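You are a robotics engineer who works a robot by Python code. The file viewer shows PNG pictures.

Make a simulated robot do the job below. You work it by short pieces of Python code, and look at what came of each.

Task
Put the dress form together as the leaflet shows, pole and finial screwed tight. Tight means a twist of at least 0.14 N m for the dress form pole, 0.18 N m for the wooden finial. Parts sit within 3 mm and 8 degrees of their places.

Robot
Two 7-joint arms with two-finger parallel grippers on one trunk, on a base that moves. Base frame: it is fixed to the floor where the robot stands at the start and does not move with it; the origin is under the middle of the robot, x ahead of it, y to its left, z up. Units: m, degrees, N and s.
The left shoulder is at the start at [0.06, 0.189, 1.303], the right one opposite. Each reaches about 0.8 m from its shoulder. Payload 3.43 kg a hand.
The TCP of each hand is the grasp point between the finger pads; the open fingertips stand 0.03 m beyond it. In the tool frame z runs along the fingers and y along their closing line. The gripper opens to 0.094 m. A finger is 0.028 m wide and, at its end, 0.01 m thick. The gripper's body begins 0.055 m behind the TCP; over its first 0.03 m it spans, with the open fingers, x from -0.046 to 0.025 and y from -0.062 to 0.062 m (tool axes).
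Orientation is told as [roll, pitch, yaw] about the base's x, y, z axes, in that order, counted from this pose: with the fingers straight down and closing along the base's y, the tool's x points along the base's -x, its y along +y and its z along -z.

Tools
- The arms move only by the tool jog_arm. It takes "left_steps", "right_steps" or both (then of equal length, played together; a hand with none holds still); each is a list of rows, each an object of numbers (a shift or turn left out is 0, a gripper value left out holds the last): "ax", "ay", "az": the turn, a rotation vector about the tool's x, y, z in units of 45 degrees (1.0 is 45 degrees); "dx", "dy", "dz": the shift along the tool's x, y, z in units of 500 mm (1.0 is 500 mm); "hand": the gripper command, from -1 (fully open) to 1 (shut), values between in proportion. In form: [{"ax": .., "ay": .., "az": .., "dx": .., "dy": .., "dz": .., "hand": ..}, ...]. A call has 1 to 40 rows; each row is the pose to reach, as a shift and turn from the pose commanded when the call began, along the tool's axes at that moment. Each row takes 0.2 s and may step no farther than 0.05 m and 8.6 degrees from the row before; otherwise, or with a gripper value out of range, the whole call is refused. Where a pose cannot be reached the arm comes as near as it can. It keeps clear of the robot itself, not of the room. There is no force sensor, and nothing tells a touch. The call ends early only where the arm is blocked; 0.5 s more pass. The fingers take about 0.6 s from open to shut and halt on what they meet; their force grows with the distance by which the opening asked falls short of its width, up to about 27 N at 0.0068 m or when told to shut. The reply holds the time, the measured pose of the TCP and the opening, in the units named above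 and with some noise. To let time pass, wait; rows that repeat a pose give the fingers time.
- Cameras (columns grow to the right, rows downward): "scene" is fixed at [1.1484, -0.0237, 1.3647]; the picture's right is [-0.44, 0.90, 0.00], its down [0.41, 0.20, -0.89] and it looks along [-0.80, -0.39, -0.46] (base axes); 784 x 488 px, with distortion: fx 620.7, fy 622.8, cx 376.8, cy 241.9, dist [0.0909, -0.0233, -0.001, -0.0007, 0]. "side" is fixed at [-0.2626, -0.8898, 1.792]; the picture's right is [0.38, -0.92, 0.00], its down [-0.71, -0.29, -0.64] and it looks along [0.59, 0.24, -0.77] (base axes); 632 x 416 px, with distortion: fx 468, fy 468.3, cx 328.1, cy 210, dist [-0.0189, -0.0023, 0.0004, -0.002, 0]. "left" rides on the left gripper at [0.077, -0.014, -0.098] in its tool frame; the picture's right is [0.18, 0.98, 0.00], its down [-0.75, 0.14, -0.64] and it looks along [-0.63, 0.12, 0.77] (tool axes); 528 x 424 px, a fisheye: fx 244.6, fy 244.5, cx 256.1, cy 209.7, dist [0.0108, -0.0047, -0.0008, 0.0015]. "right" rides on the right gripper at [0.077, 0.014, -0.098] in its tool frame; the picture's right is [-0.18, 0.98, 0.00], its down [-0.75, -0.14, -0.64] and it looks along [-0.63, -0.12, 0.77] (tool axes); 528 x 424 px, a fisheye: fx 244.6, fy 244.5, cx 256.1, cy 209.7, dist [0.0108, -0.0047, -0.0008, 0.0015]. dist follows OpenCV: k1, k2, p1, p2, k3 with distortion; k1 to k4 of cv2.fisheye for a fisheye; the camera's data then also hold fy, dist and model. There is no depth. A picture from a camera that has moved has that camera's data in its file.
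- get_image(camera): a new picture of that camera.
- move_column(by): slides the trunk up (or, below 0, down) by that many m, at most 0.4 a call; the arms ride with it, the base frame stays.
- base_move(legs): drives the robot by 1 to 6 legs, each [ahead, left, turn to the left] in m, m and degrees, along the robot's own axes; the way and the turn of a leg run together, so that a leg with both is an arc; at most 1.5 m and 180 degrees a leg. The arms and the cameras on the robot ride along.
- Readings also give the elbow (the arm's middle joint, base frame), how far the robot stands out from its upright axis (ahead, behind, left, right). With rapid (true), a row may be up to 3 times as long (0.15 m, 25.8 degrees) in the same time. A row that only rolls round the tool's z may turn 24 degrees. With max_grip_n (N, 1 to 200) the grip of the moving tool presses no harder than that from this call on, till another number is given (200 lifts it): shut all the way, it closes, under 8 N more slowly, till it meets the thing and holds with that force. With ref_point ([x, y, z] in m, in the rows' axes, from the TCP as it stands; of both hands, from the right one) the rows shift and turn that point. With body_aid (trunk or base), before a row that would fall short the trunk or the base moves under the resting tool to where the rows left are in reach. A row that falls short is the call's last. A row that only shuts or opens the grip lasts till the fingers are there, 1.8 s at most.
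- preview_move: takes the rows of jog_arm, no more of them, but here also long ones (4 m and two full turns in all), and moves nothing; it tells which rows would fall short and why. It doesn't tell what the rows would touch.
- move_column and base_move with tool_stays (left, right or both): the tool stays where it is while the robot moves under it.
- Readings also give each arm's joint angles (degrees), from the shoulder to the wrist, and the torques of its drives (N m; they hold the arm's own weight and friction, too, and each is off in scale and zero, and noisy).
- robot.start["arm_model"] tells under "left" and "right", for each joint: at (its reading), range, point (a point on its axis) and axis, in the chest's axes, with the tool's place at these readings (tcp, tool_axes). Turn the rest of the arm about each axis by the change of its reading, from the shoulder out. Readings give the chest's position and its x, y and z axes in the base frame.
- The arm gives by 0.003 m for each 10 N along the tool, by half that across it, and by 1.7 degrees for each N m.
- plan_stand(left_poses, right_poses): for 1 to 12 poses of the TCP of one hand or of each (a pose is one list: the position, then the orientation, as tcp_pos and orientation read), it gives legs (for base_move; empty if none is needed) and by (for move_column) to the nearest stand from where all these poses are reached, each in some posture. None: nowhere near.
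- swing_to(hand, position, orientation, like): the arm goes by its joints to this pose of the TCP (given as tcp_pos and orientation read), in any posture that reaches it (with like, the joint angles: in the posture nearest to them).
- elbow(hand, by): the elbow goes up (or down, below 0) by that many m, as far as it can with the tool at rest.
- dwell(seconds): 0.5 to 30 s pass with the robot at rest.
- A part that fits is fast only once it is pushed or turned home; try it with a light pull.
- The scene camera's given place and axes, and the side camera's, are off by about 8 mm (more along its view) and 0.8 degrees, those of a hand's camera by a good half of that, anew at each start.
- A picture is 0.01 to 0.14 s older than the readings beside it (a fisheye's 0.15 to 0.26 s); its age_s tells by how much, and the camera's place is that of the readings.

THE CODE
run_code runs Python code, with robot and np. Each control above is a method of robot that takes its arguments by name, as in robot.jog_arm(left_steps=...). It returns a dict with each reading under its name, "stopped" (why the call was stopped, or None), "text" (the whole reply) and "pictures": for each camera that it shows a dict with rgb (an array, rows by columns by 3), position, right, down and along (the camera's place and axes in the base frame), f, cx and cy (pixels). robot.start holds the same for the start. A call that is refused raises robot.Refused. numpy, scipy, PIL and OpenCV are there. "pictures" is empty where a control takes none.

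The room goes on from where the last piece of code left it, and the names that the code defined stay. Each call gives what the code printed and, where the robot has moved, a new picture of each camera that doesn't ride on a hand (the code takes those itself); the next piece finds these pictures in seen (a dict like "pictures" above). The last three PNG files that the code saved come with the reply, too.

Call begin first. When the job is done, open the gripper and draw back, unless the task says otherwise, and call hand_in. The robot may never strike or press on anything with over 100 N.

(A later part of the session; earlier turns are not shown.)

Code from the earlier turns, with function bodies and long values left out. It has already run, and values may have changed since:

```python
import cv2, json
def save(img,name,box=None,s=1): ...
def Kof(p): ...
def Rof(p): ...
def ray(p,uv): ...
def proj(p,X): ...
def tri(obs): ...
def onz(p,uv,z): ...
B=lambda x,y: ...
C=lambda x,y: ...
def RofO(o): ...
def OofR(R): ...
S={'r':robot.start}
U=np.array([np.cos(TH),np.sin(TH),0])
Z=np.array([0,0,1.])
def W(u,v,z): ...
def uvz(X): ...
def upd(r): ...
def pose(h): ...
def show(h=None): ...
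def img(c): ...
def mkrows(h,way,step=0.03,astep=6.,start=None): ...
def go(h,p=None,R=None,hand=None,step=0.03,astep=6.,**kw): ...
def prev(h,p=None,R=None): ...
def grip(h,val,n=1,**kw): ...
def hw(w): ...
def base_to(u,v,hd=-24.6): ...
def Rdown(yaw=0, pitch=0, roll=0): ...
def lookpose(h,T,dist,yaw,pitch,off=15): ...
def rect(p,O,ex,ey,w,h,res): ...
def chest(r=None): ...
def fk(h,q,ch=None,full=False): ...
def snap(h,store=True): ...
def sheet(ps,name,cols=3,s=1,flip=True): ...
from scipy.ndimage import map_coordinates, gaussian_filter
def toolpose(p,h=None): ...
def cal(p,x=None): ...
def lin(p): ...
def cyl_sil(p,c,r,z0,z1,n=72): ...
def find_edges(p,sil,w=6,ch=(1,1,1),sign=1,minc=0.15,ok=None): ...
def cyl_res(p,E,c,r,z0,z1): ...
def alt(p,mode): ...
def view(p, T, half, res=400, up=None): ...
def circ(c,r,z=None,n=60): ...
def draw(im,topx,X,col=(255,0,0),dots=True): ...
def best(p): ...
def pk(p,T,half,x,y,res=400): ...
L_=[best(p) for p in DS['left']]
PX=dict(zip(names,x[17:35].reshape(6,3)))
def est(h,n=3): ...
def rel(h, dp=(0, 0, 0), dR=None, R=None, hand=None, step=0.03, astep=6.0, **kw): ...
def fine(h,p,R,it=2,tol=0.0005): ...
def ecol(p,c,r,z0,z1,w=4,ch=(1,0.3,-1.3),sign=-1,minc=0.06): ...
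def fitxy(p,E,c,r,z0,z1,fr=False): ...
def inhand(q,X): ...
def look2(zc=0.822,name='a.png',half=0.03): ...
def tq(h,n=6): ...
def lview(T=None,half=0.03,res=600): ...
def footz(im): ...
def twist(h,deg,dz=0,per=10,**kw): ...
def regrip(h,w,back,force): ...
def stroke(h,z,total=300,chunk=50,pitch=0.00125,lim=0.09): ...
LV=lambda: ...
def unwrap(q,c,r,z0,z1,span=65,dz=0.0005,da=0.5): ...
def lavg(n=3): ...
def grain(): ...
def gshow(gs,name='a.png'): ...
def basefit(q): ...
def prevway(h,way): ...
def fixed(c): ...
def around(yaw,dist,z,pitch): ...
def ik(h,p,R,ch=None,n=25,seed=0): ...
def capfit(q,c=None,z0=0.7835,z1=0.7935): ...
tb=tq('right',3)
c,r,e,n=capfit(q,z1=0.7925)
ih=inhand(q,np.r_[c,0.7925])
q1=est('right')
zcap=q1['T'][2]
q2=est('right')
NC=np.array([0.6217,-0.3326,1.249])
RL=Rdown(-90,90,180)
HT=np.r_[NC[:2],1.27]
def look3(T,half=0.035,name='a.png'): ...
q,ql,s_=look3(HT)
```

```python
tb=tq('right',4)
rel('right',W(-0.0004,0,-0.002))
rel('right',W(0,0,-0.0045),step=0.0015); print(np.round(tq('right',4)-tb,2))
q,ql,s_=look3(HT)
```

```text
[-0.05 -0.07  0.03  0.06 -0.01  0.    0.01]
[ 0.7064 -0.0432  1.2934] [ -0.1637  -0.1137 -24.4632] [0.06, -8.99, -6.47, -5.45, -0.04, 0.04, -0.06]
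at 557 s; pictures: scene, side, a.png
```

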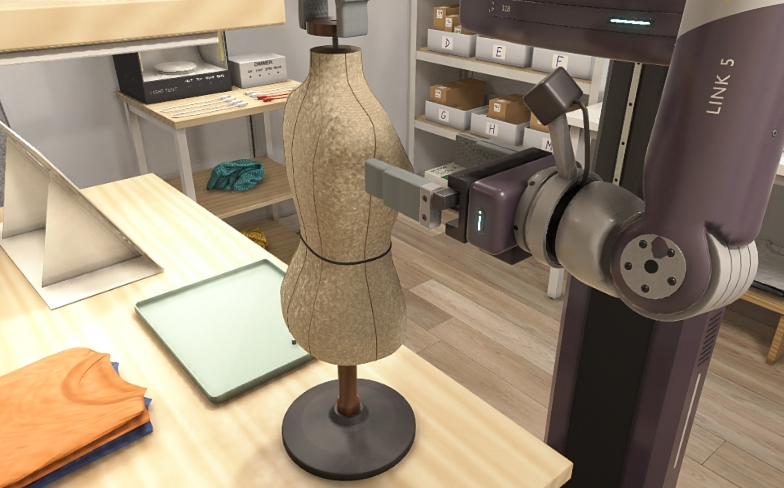

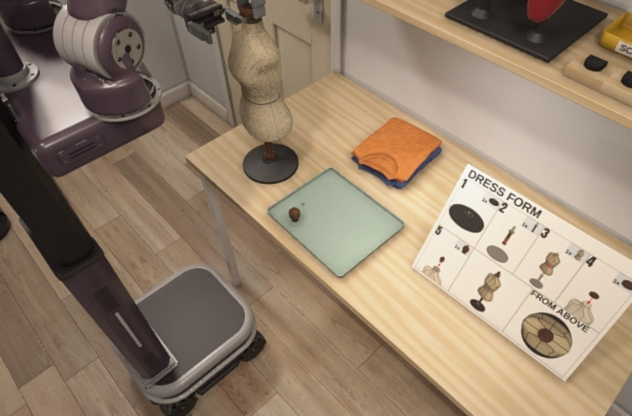

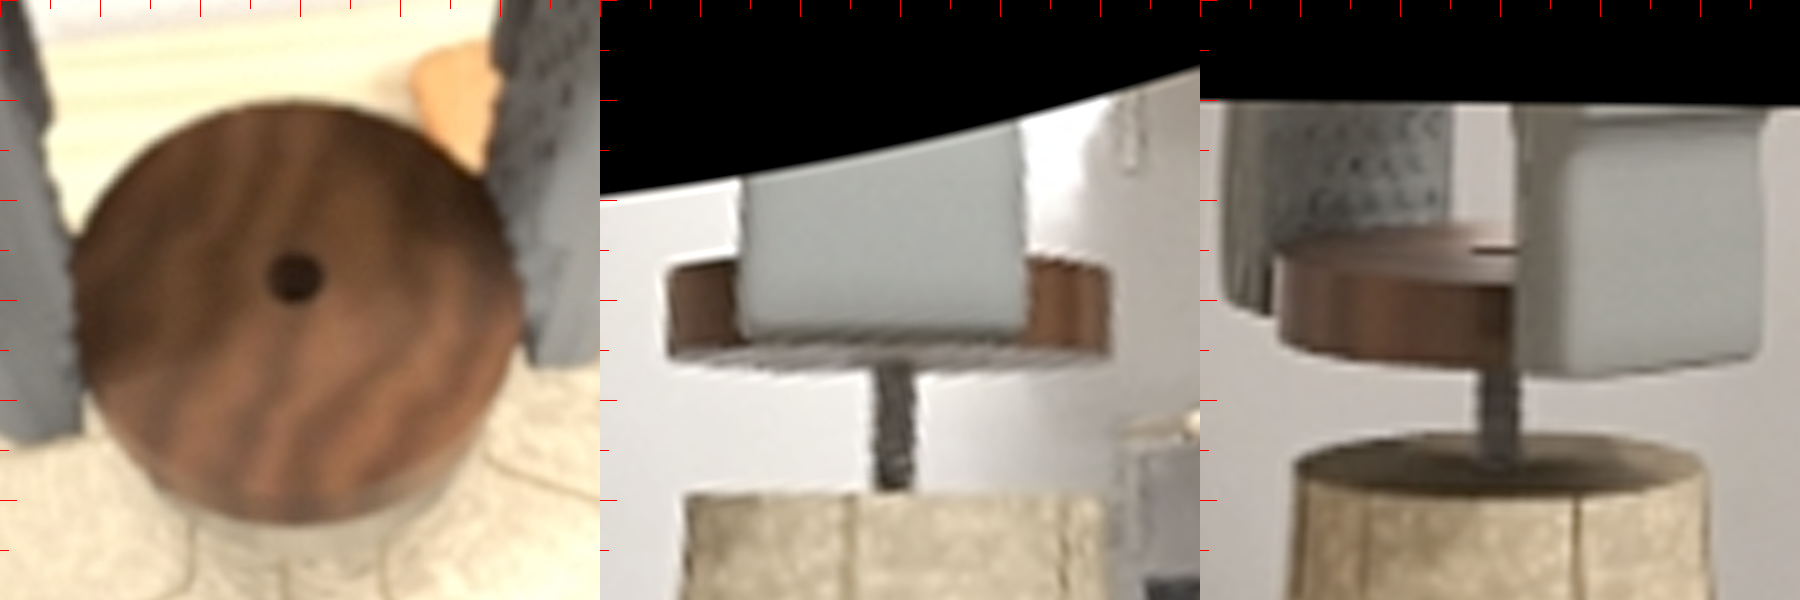

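```python
for dz in (0.005,0.005,0.004,0.002,0.0015,0.001):
    rel('right',W(0,0,-dz),step=0.002); t=tq('right',3)-tb; print(np.round(t,2),S['r']['right_tcp_pos'])
    if t[1]>1.0: break
q,ql,s_=look3(np.r_[NC[:2],1.26])
```

```text
[-0.07 -0.14 -0.02  0.08  0.01 -0.01  0.  ] [0.6248, -0.3336, 1.2878]
[-0.05 -0.12  0.    0.17  0.02  0.    0.  ] [0.6243, -0.3338, 1.2828]
[-0.07 -0.12  0.04  0.27  0.    0.01  0.02] [0.624, -0.3343, 1.2788]
[ 0.17  0.65  0.67  0.96 -0.09  0.01 -0.  ] [0.6231, -0.3347, 1.2772]
[ 0.12  2.08  1.73  1.83 -0.05 -0.08  0.01] [0.6249, -0.3351, 1.2772]
[ 0.7076 -0.0441  1.2775] [ -0.1179  -0.1328 -24.5032] [0.2, -6.84, -4.87, -3.76, -0.1, -0.01, -0.06]
at 570 s; pictures: scene, side, a.png
```

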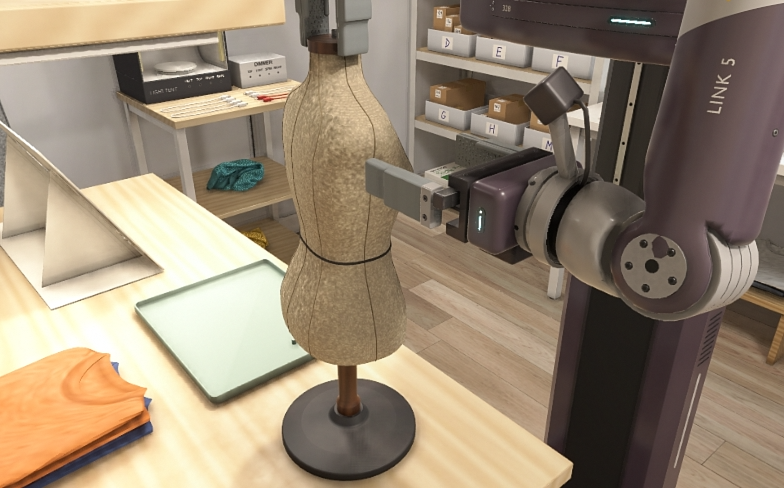

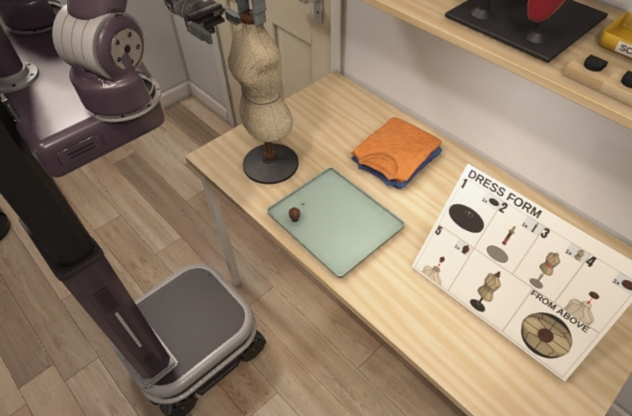

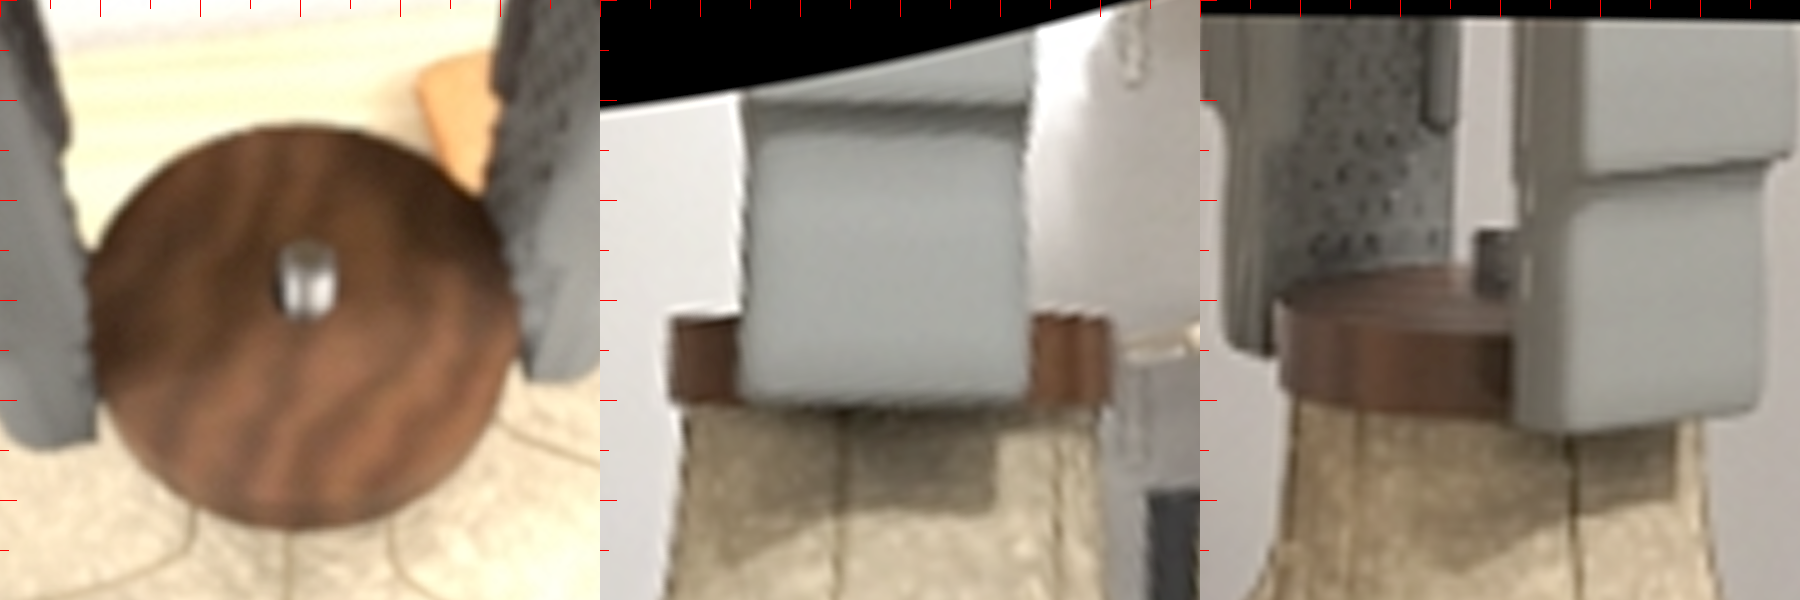

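```python
rel('right',(0,0,0.0015))
grip('right',hw(0.07),4,max_grip_n=200)
rel('right',(0,0,0.04),step=0.012)
q,ql,s_=look3(np.r_[NC[:2],1.26],name='b.png')
go('left',W(0.70,0.17,1.17),RL,step=0.02)
FP=PX['fin'].copy()
go('right',W(0.66,-0.28,1.32),Rdown(0),hand=hw(0.05))
go('right',W(0.66,-0.28,1.16),Rdown(0))
upd(robot.move_column(by=-0.18))
go('right',np.r_[FP[:2],0.89],Rdown(0),step=0.02); show()
q=fine('right',np.r_[FP[:2],0.875],Rdown(0),it=1)
def finfit(q,c=None,zc=0.8105):
    c=FP if c is None else c
    E=find_edges(q,cyl_sil(q,c,0.0155,zc-0.002,zc+0.002),w=5,ch=(0,1,0.5),sign=1,minc=0.12); return fitxy(q,E,c,0.0155,zc-0.002,zc+0.002,True)
c,r,e,n=finfit(q); print(c,r,e,n,inhand(q,np.r_[c,0.8105]))
im,tp,_=view(q,np.r_[FP[:2],0.81],0.04,600); draw(im,tp,circ(c,r,0.8105)); draw(im,tp,circ(c,0.003,0.8337)); draw(im,tp,circ(c,0.0105,0.7835))
im2,tp,_=view(L_[10],np.r_[FP[:2],0.8105],0.03,600)
sheet([im,im2],'a.png',2)
```

```text
[ 0.7077 -0.044   1.3149] [ -0.0518   0.0638 -24.393 ] [0.1, -8.7, -6.47, -5.64, -0.03, 0.05, -0.06]
left pos [0.7075, -0.1366, 0.9924] uvz [0.7001 0.1703 0.9924] ori [13.3, 89.9, 78.8] w 0.094 
   q [25.4, 62.4, 36.6, 62.7, -114.3, -97.7, -163.5] tq [0.09, -15.21, -8.24, -1.96, 0.32, -1.03, 0.02] elb [0.6694, 0.0485, 1.2396]
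right pos [0.4498, -0.4968, 0.8902] uvz [ 0.6158 -0.2645  0.8902] ori [-0.1, -0.1, -24.6] w 0.0496 
   q [16.4, 39.0, 31.9, 108.9, 2.5, 0.2, -18.8] tq [-0.07, -9.03, -5.09, -1.54, 0.01, 0.1, -0.09] elb [0.4224, -0.4743, 1.3686]
t 584.9 base [0.249, -0.1036, -24.2] chest [0.2494, -0.1041, 1.2233] trunk [-0.796, 0.194] out [0.494, 0.243, 0.402, 0.324]
  fine err mm [ -0.9   1.2 -16. ] deg [-0.    0.02 -0.19]
  fine err mm [ 0.2 -1.9  0.8] deg [-0.02 -0.07  0.29]
[ 0.4517 -0.4939] 0.016735622985831783 0.8119474596325531 72 [-0.0009 -0.001   0.0637]
at 589 s; pictures: scene, side, b.png, a.png
```

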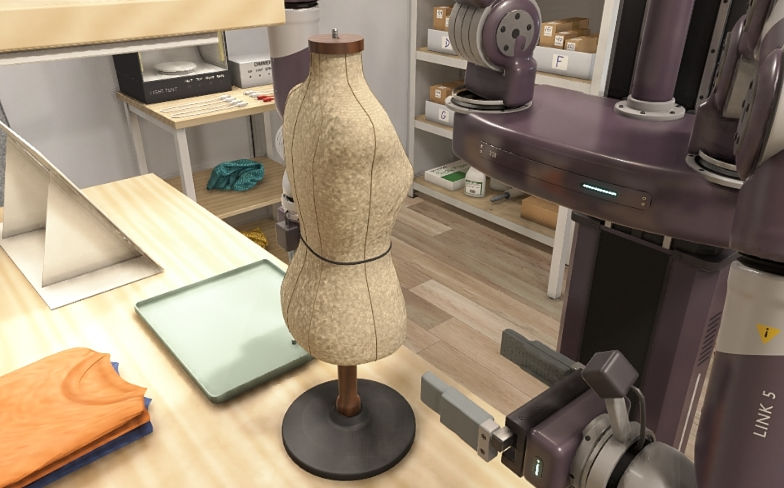

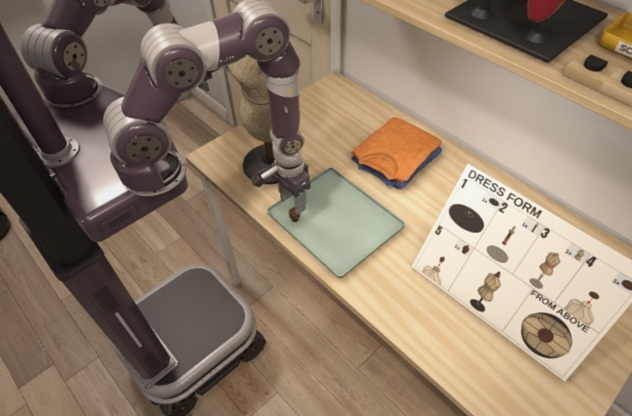

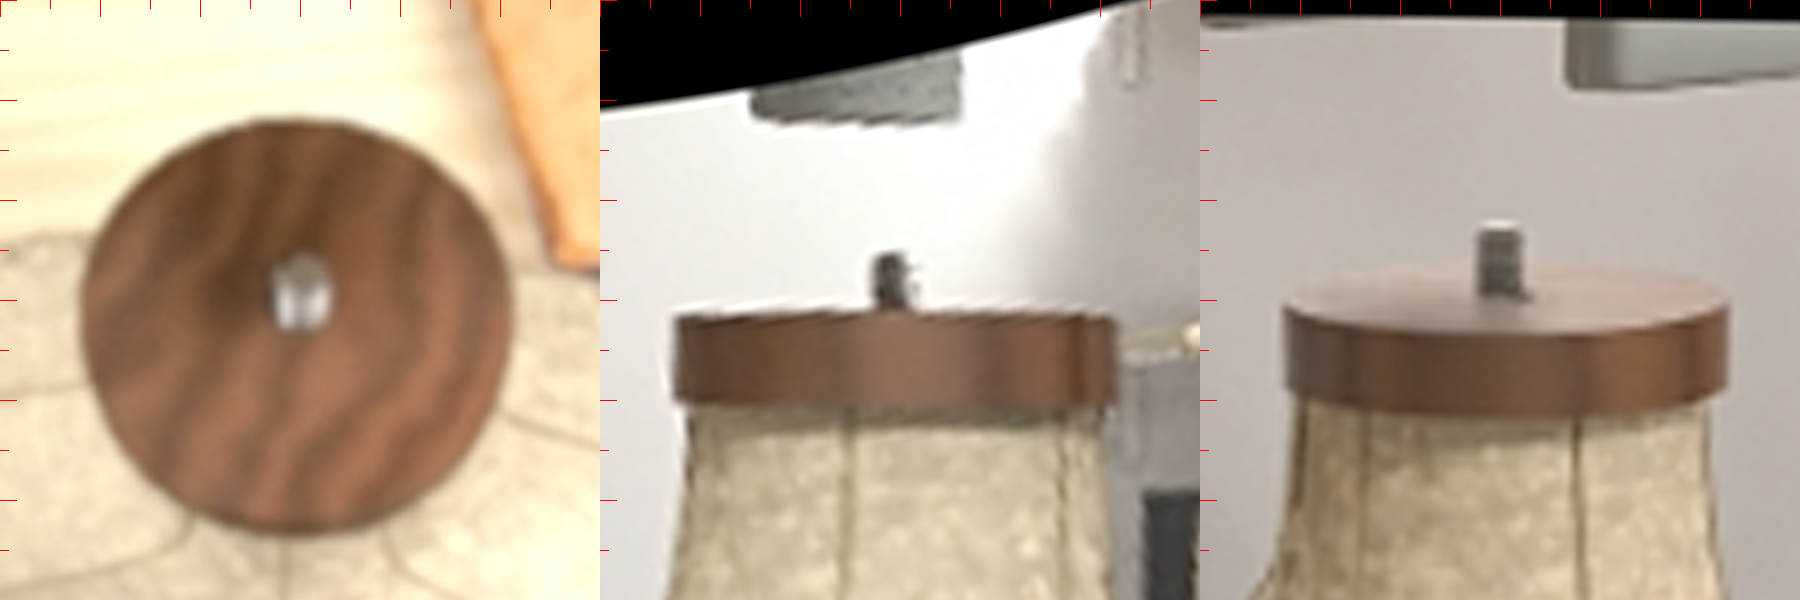

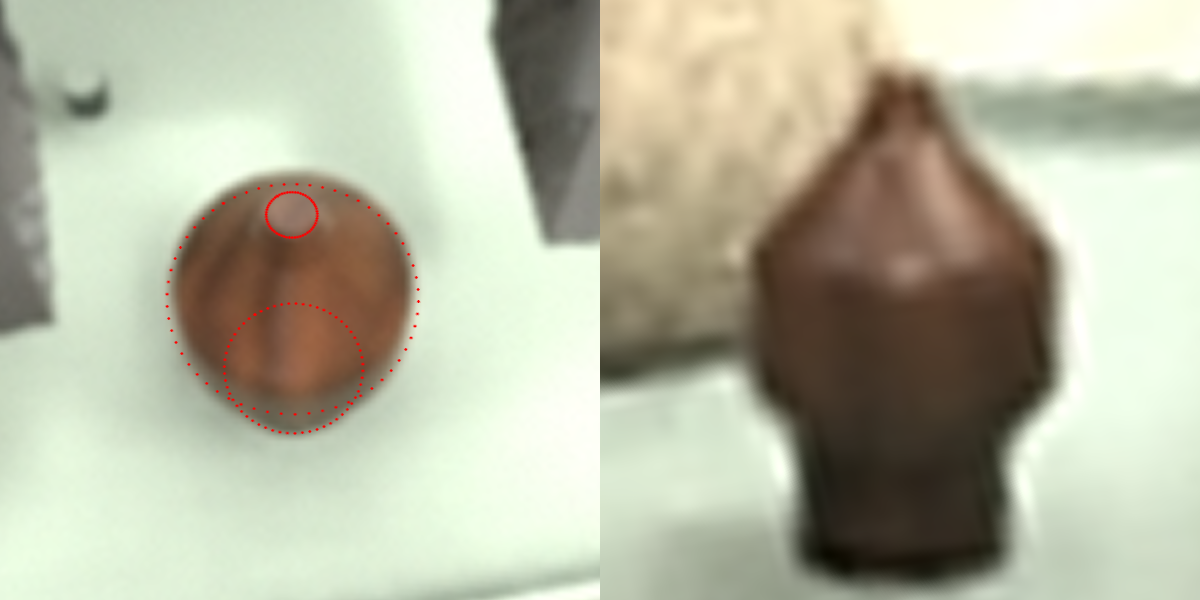

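```python
def finfit(q,c=None,zb=0.7835):
    c=FP if c is None else c
    E=find_edges(q,cyl_sil(q,c,0.015,zb+0.018,zb+0.032),w=4,ch=(0,1,0.5),sign=1,minc=0.12); return fitxy(q,E,c,0.015,zb+0.018,zb+0.032,True)
rel('right',q['R']@np.array([-0.0009,-0.001,0])+Z*(0.8275-q['T'][2]),step=0.01)
for i in range(3):
    q=est('right'); c,r,e,n=finfit(q); ih=inhand(q,np.r_[c,0.8085]); print(uvz(q['T']),OofR(q['R']),c,r,e,n,ih,q['q'])
    if np.hypot(ih[0],ih[1])<0.0006 or i==2: break
    rel('right',q['R']@np.array([ih[0],ih[1],0])*0.6)
im,tp,_=view(q,np.r_[FP[:2],0.81],0.04,600); draw(im,tp,circ(c,r,0.8155)); draw(im,tp,circ(c,0.003,0.8337)); draw(im,tp,circ(c,0.0105,0.7835)); save(im,'a.png')
```

```text
[ 0.6146 -0.2625  0.8268] [ -0.0314   0.0906 -24.9465] [ 0.4517 -0.4952] 0.01578340455390193 0.2690053151392341 60 [-0.0023  0.0003  0.0183] [16.4, 47.7, 35.8, 100.4, 1.0, -3.9, -16.8]
[ 0.6169 -0.2608  0.8263] [ -0.0104   0.1084 -24.9388] [ 0.4519 -0.4946] 0.015761720132399633 0.2380418713314138 57 [ 0.0001 -0.0008  0.0178] [16.1, 47.9, 35.6, 100.1, 1.1, -3.6, -16.5]
[ 0.6164 -0.2618  0.8275] [ -0.0376   0.0841 -24.9148] [ 0.4516 -0.4949] 0.015907993425797014 0.2718749427375212 56 [-0.0003 -0.0002  0.019 ] [16.2, 47.9, 35.6, 100.1, 1.0, -3.5, -16.6]
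at 595 s; pictures: scene, side, a.png
```

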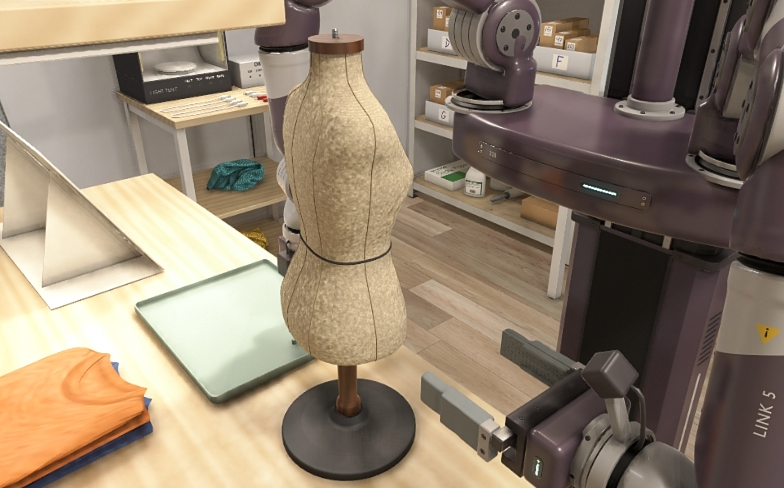

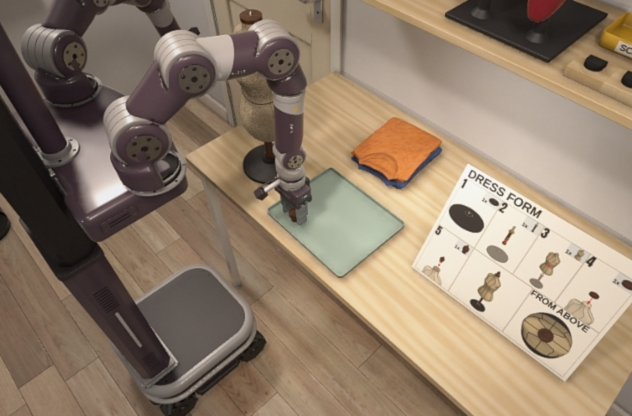

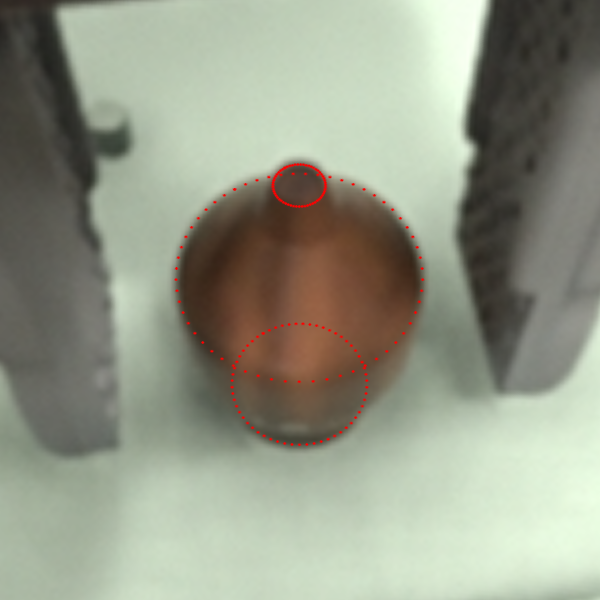

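```python
grip('right',hw(0.04),2)
grip('right',1,3,max_grip_n=6); show('right')
grip('right',1,2,max_grip_n=20)
q1=est('right'); print(q1['T'])
rel('right',(0,0,0.025),step=0.006); q2=est('right'); show('right')
go('right',W(0.66,-0.28,0.98),Rdown(0),step=0.02)
upd(robot.move_column(by=0.185))
go('right',W(0.66,-0.28,1.33),Rdown(0))
go('right',np.r_[NC[:2],1.33],Rdown(0),step=0.02)
go('right',np.r_[NC[:2],1.325],Rdown(150),astep=8)
go('left',W(0.7045,0.085,1.185),RL,step=0.02)
q3=fine('right',W(0.7055,-0.0435,1.318),Rdown(150),it=1); show()
sheet([view(q_,q_['T']-0.02*Z,0.04,600)[0] for q_ in (q1,q2,q3)],'b.png',3)
q,ql,s_=look3(np.r_[NC[:2],1.27],half=0.03)
```

```text
right pos [0.4516, -0.4946, 0.8279] uvz [ 0.6165 -0.2617  0.8279] ori [-0.2, 0.4, -25.0] w 0.0309 
   q [16.2, 48.1, 35.1, 100.2, 3.0, -3.1, -18.5] tq [0.1, -9.51, -4.77, -1.08, -0.08, 0.04, -0.01] elb [0.4403, -0.4777, 1.3055]
[ 0.4515 -0.4949  0.8269]
right pos [0.4534, -0.495, 0.8528] uvz [ 0.6183 -0.2613  0.8528] ori [0.3, 0.0, -25.0] w 0.0305 
   q [16.4, 44.5, 32.6, 105.1, -7.1, -2.1, -8.8] tq [0.08, -9.27, -5.04, -1.23, -0.05, 0.05, -0.06] elb [0.4315, -0.479, 1.3294]
  fine err mm [ 3.2 -0.8 -7.8] deg [-0.18  0.01  0.21]
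  fine err mm [-0.4  1.1  0.9] deg [ 0.05 -0.04 -0.16]
left pos [0.6763, -0.2148, 1.1847] uvz [0.7043 0.0862 1.1847] ori [61.7, 89.9, 127.4] w 0.094 
   q [13.6, 52.9, 41.3, 70.9, -103.2, -93.4, -165.4] tq [0.15, -14.79, -8.14, -2.02, 0.3, -1.04, 0.08] elb [0.6561, -0.0081, 1.4356]
right pos [0.6242, -0.3353, 1.317] uvz [ 0.7071 -0.045   1.317 ] ori [0.1, 0.0, 125.6] w 0.0305 
   q [-19.4, 19.0, 11.4, 96.7, 0.0, 52.8, -130.4] tq [0.11, -8.56, -6.69, -5.88, -0.07, 0.03, -0.07] elb [0.3847, -0.3134, 1.661]
t 622.2 base [0.249, -0.1036, -24.2] chest [0.2516, -0.104, 1.3891] trunk [-0.963, 0.027] out [0.524, 0.243, 0.319, 0.272]
[ 0.7058 -0.0446  1.3171] [  0.0648  -0.0112 125.5566] [0.04, -8.59, -6.76, -5.82, -0.06, 0.04, -0.06]
at 624 s; pictures: scene, side, b.png, a.png
```

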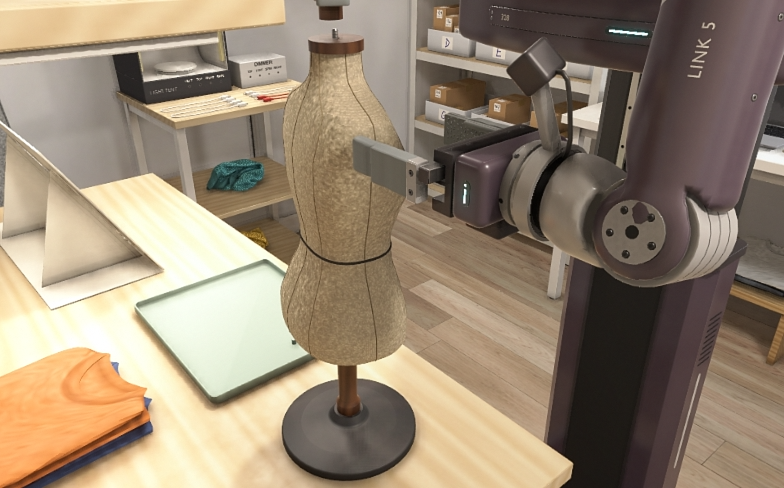

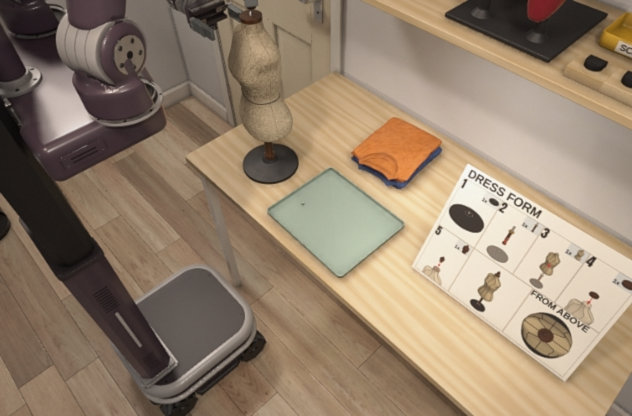

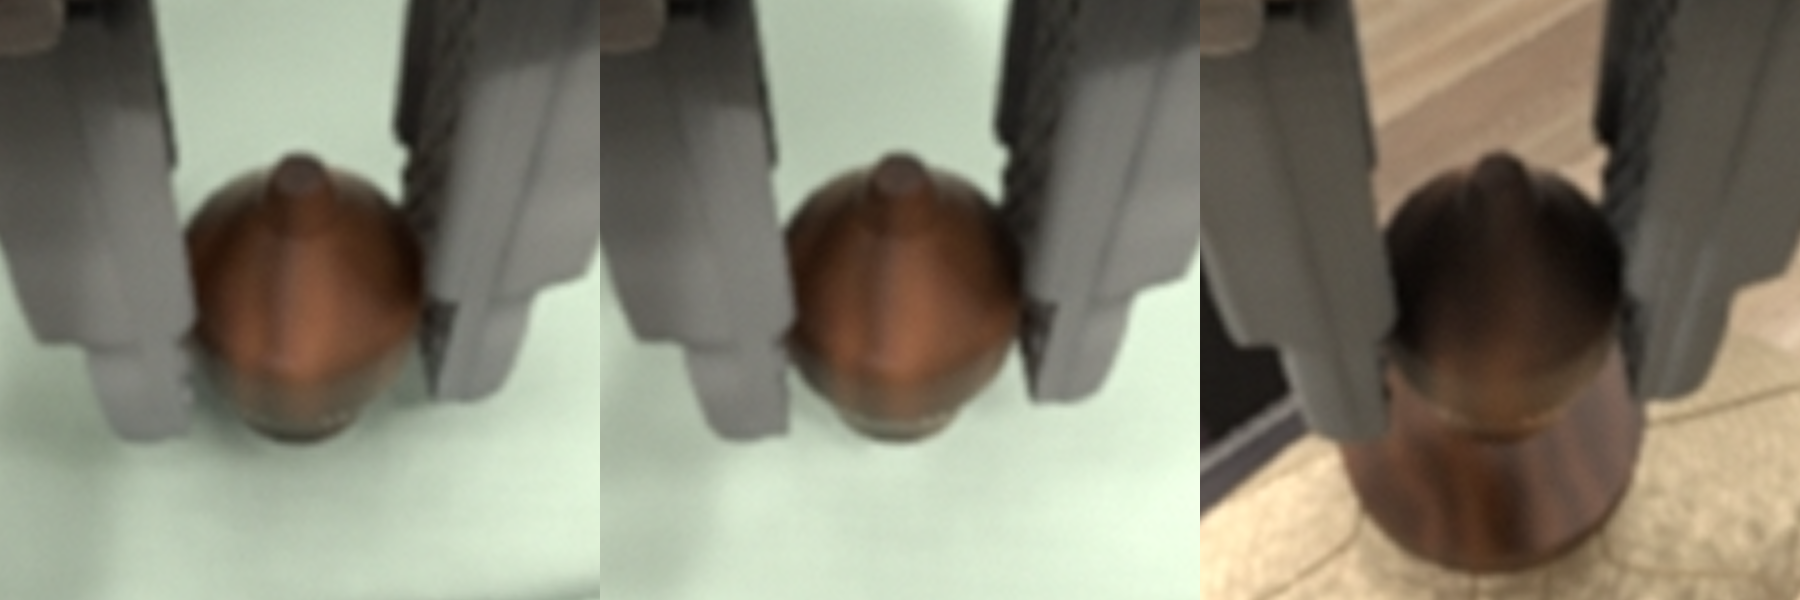

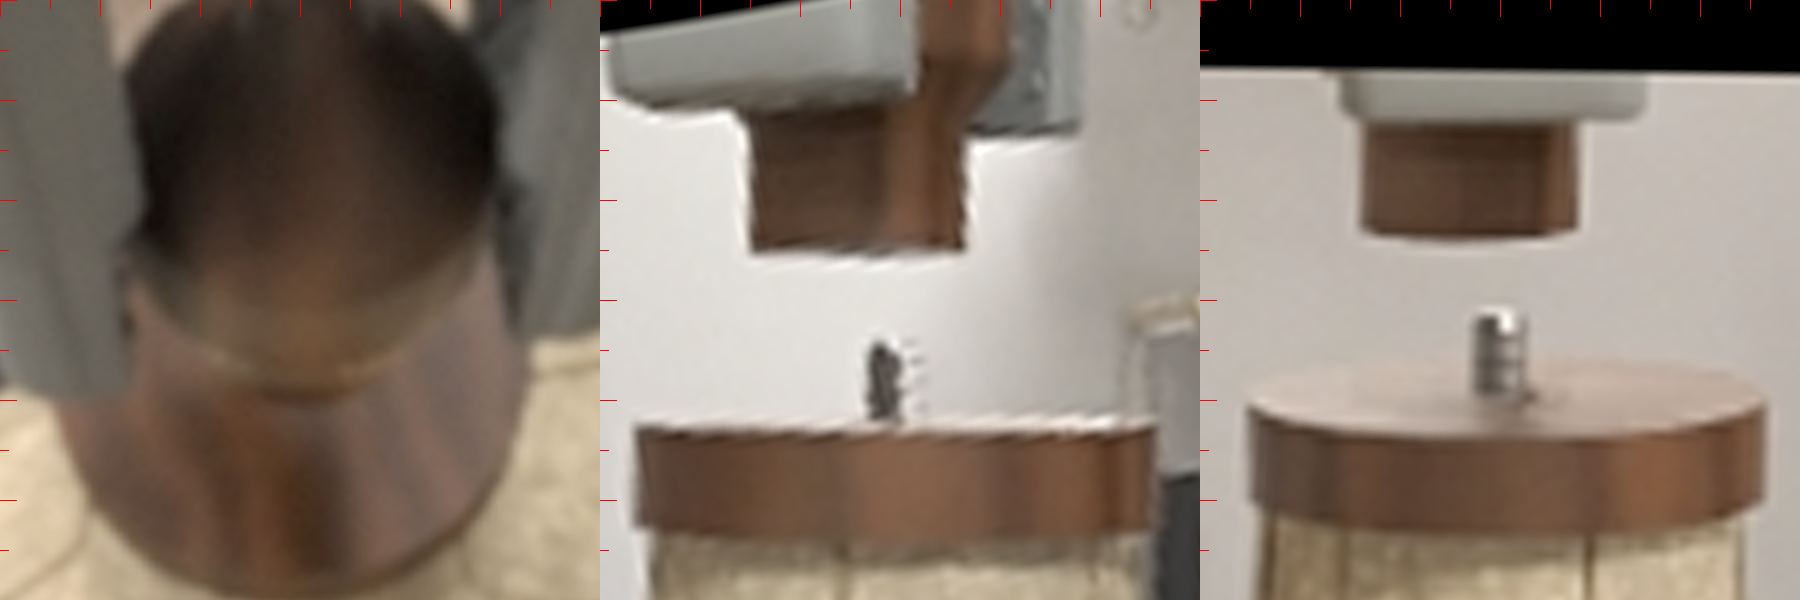

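```python
tl0=tq('left',3)
go('left',W(0.7055,0.060,1.186),RL,step=0.008); print(np.round(tq('left',3)-tl0,2))
go('left',W(0.7055,0.040,1.186),RL,step=0.006); print(np.round(tq('left',3)-tl0,2))
ql=est('left'); print(uvz(ql['T']))
sheet([ql],'b.png',1,2,flip=False)
q,ql,s_=look3(np.r_[NC[:2],1.27],half=0.03)
```

```text
[ 0.26  0.33 -0.08 -0.03  0.   -0.03  0.02]
[ 0.19  0.27 -0.07 -0.09  0.   -0.05  0.01]
[0.7057 0.0397 1.1857]
[ 0.7058 -0.0448  1.3171] [  0.011   -0.0139 125.5553] [0.14, -8.59, -6.7, -5.83, -0.07, 0.03, -0.06]
at 634 s; pictures: scene, side, b.png, a.png
```

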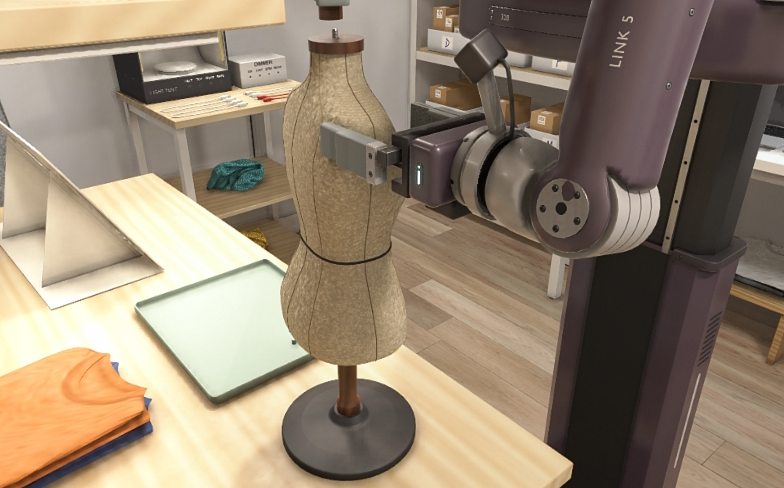

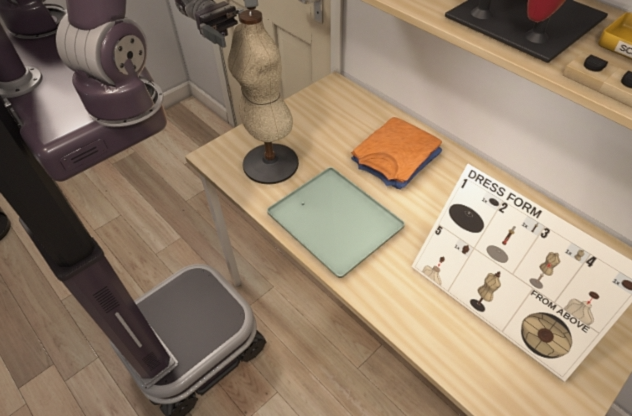

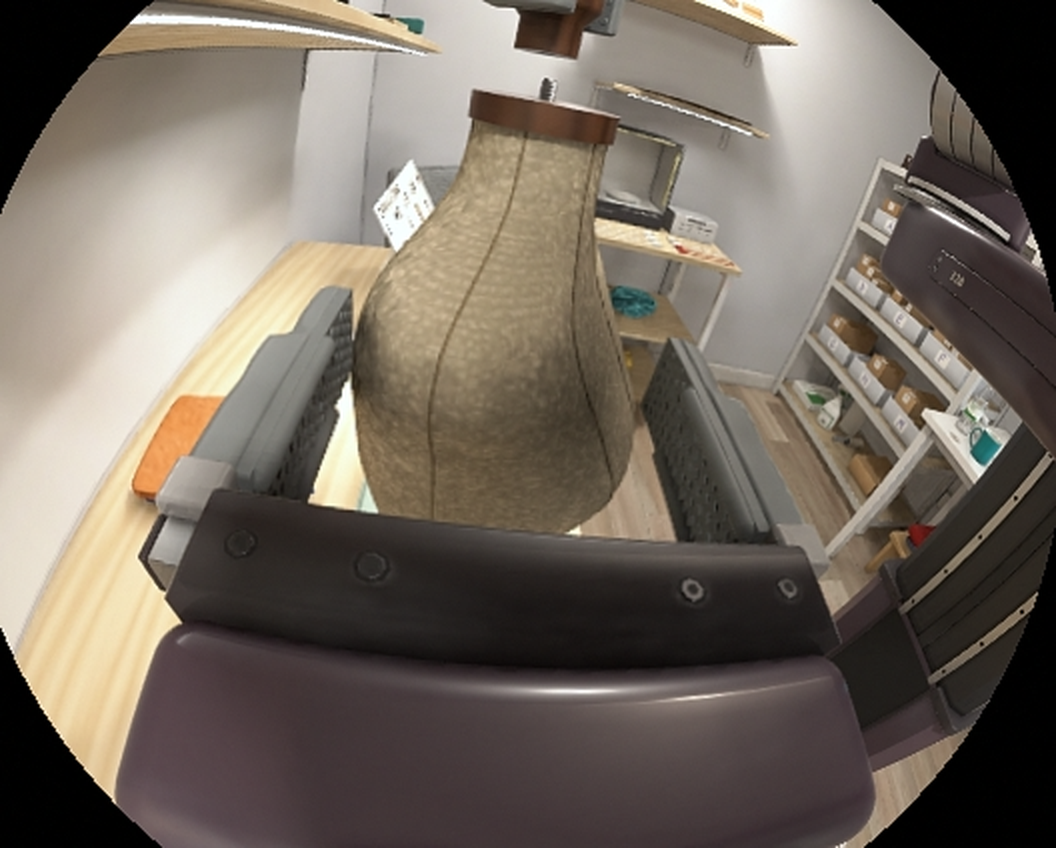

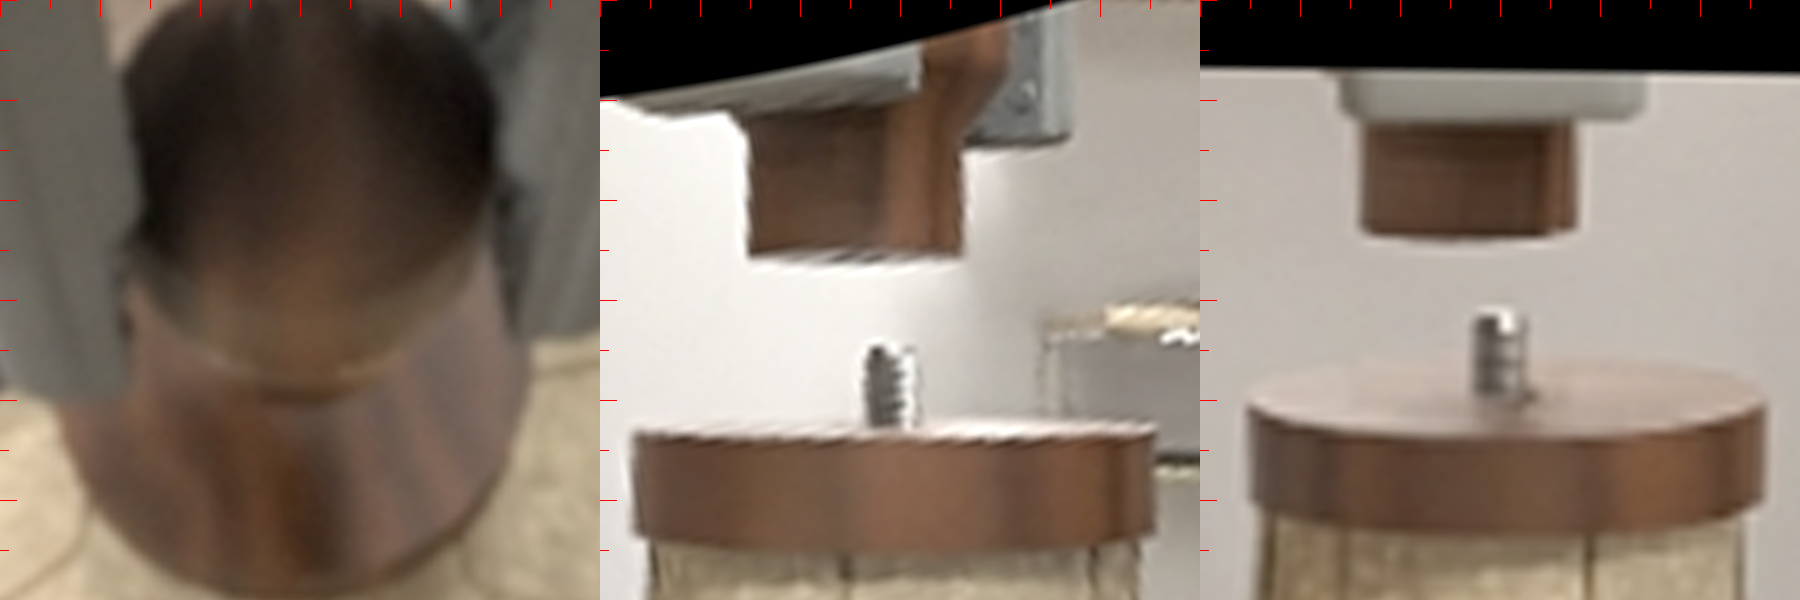

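```python
def neckpos():
    im=view(fixed('scene'),np.r_[NC[:2],1.252],0.04,400)[0].astype(float); g=gaussian_filter(im[185:215,:,1].mean(0),2); d=np.gradient(g)
    def pkk(d,i0,i1):
        i=i0+np.argmax(d[i0:i1]); w=np.clip(d[i-6:i+7]-0.5*d[i],0,None); return (np.arange(i-6,i+7)*w).sum()/w.sum()
    return round(((pkk(-d,30,130)+pkk(d,280,380))/2-199.5)*0.2,2)
print(neckpos())
rel('left',0.008*U,step=0.003); print(neckpos())
ims=[]
for w in (0.086,0.080,0.075,0.070,0.066,0.062):
    r=grip('left',hw(w),3,max_grip_n=6); n=neckpos(); print(w,r['left_grip_width'],n,np.round(tq('left',2)-tl0,2)); ims.append(img('left')['rgb'][:300,100:420])
    if r['left_grip_width']>w+0.0012 or abs(n)>2: break
sheet(ims,'a.png',3,1.6)
```

```text
0.76
0.75
0.086 0.0874 0.76 [ 0.24  0.27 -0.32  0.11  0.07 -0.03  0.06]
at 637 s; pictures: scene, side, a.png
```

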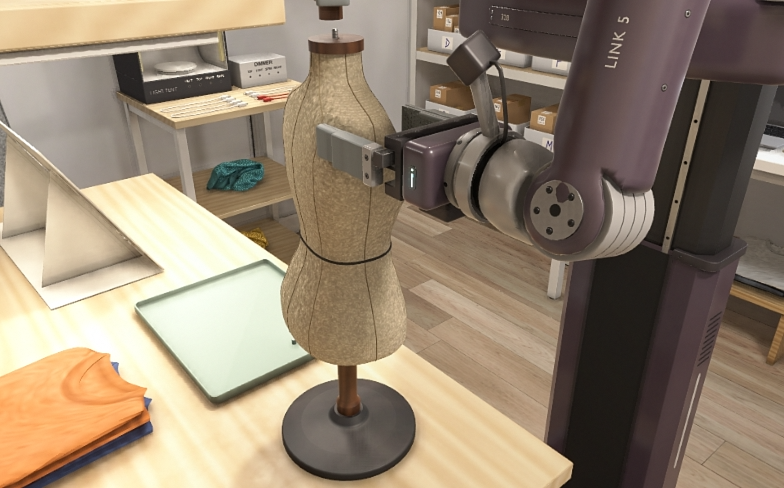

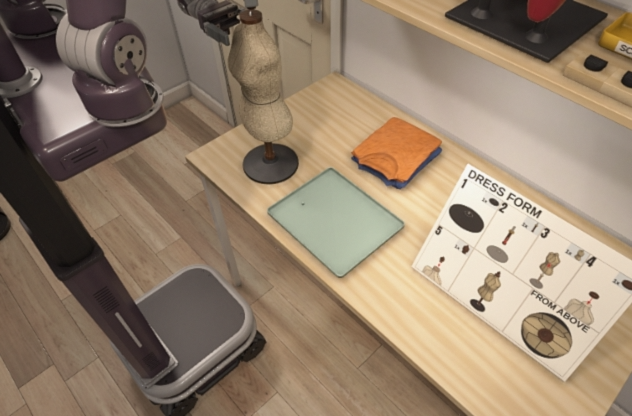

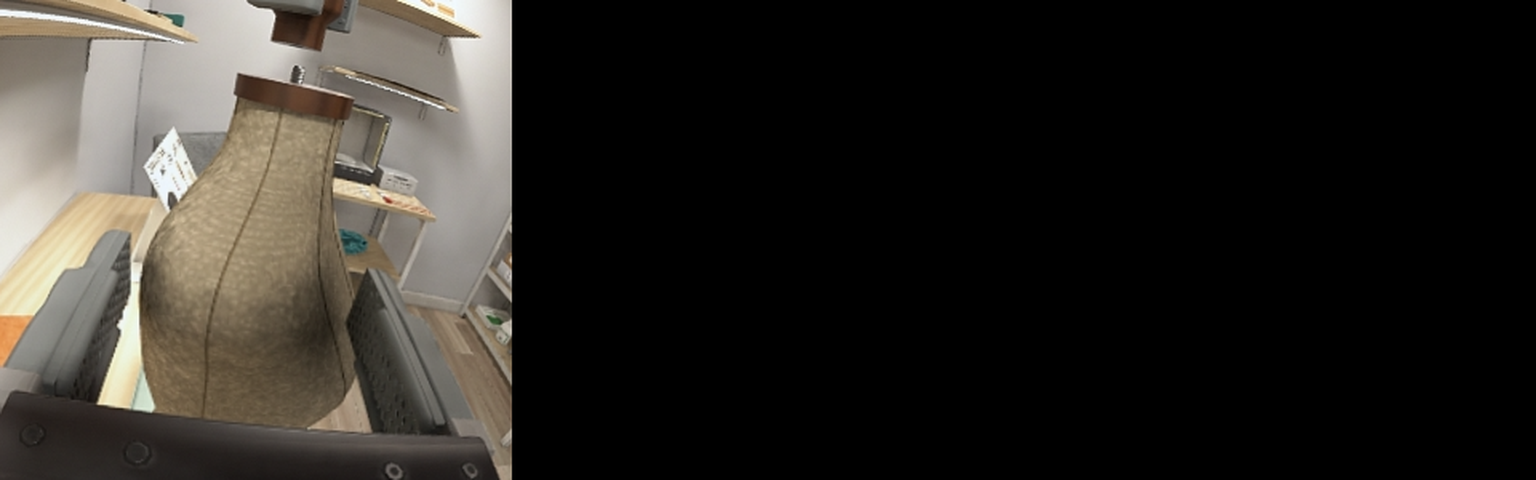

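```python
print(S['r']['left_grip_width'])
ims=[]
for w in (0.082,0.078,0.074,0.070,0.066,0.062):
    r=grip('left',hw(w),4,max_grip_n=6); t=np.round(tq('left',3)-tl0,2); n=neckpos(); r=S['r']; print(w,r['left_grip_width'],n,t); ims.append(img('left')['rgb'][:300,100:420])
    if r['left_grip_width']>w+0.002 or abs(n)>2: break
sheet(ims,'a.png',3,1.6)
```

```text
0.0874
0.082 0.0817 0.76 [ 0.1  -0.17 -0.2  -0.19  0.03 -0.02  0.01]
0.078 0.079 0.76 [ 0.26  0.07 -0.15 -0.09  0.03  0.    0.03]
0.074 0.0754 0.41 [ 0.16  0.41  0.09 -0.07  0.    0.12  0.1 ]
0.07 0.0754 0.41 [ 0.07  0.62  0.21 -0.2   0.04  0.16  0.08]
at 648 s; pictures: scene, side, a.png
```

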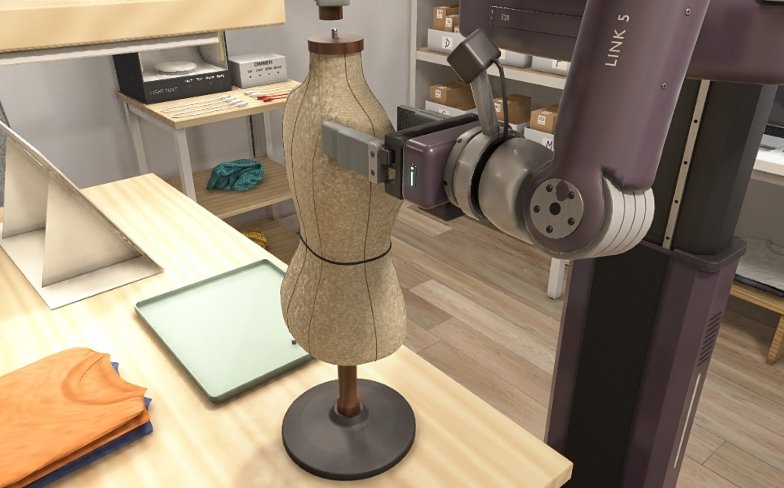

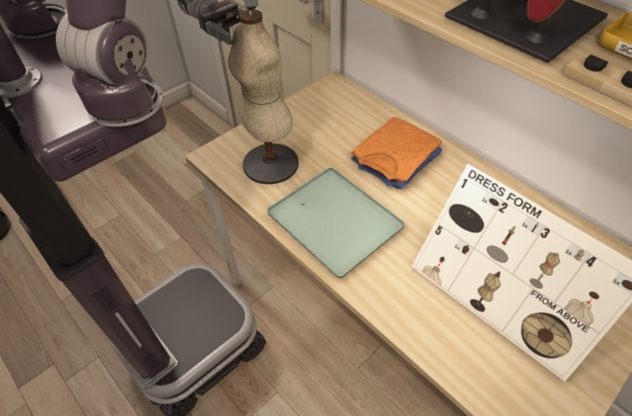

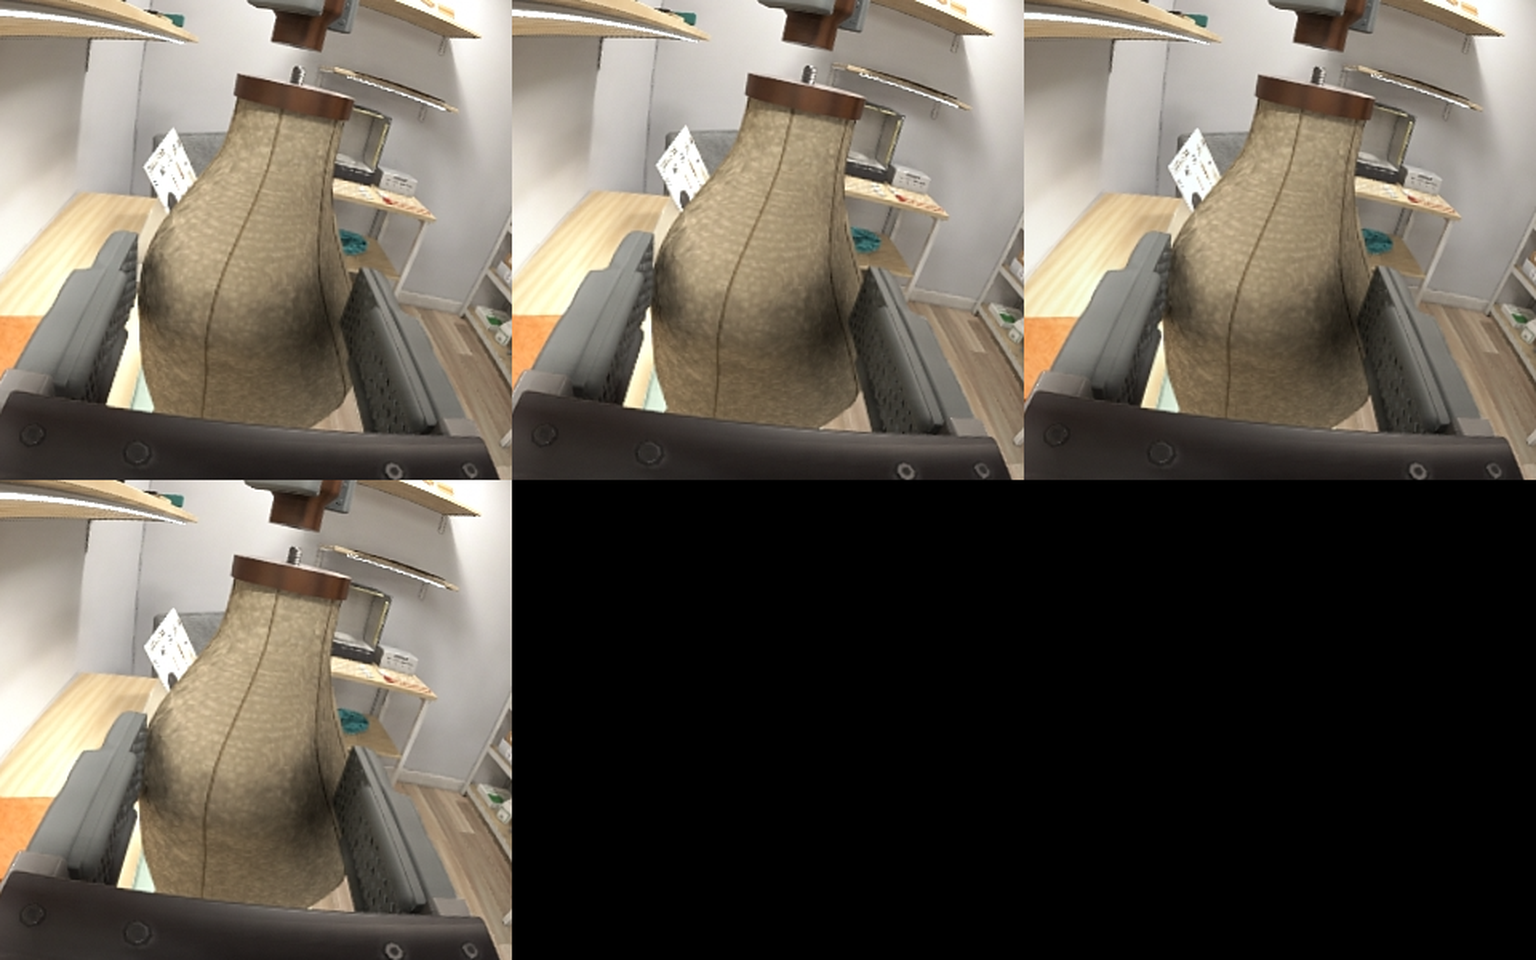

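```python
grip('left',hw(0.070),3,max_grip_n=10); print(S['r']['left_grip_width'],neckpos())
rel('right',W(-0.0024,0,-0.0055),step=0.002)
q,ql,s_=look3(np.r_[NC[:2],1.27],half=0.03); print(neckpos())
```

```text
0.0749 0.89
[ 0.7019 -0.0444  1.3112] [  0.048   -0.0229 125.5288] [0.07, -8.48, -6.65, -5.71, -0.07, 0.04, -0.06]
-0.01
at 652 s; pictures: scene, side, a.png
```

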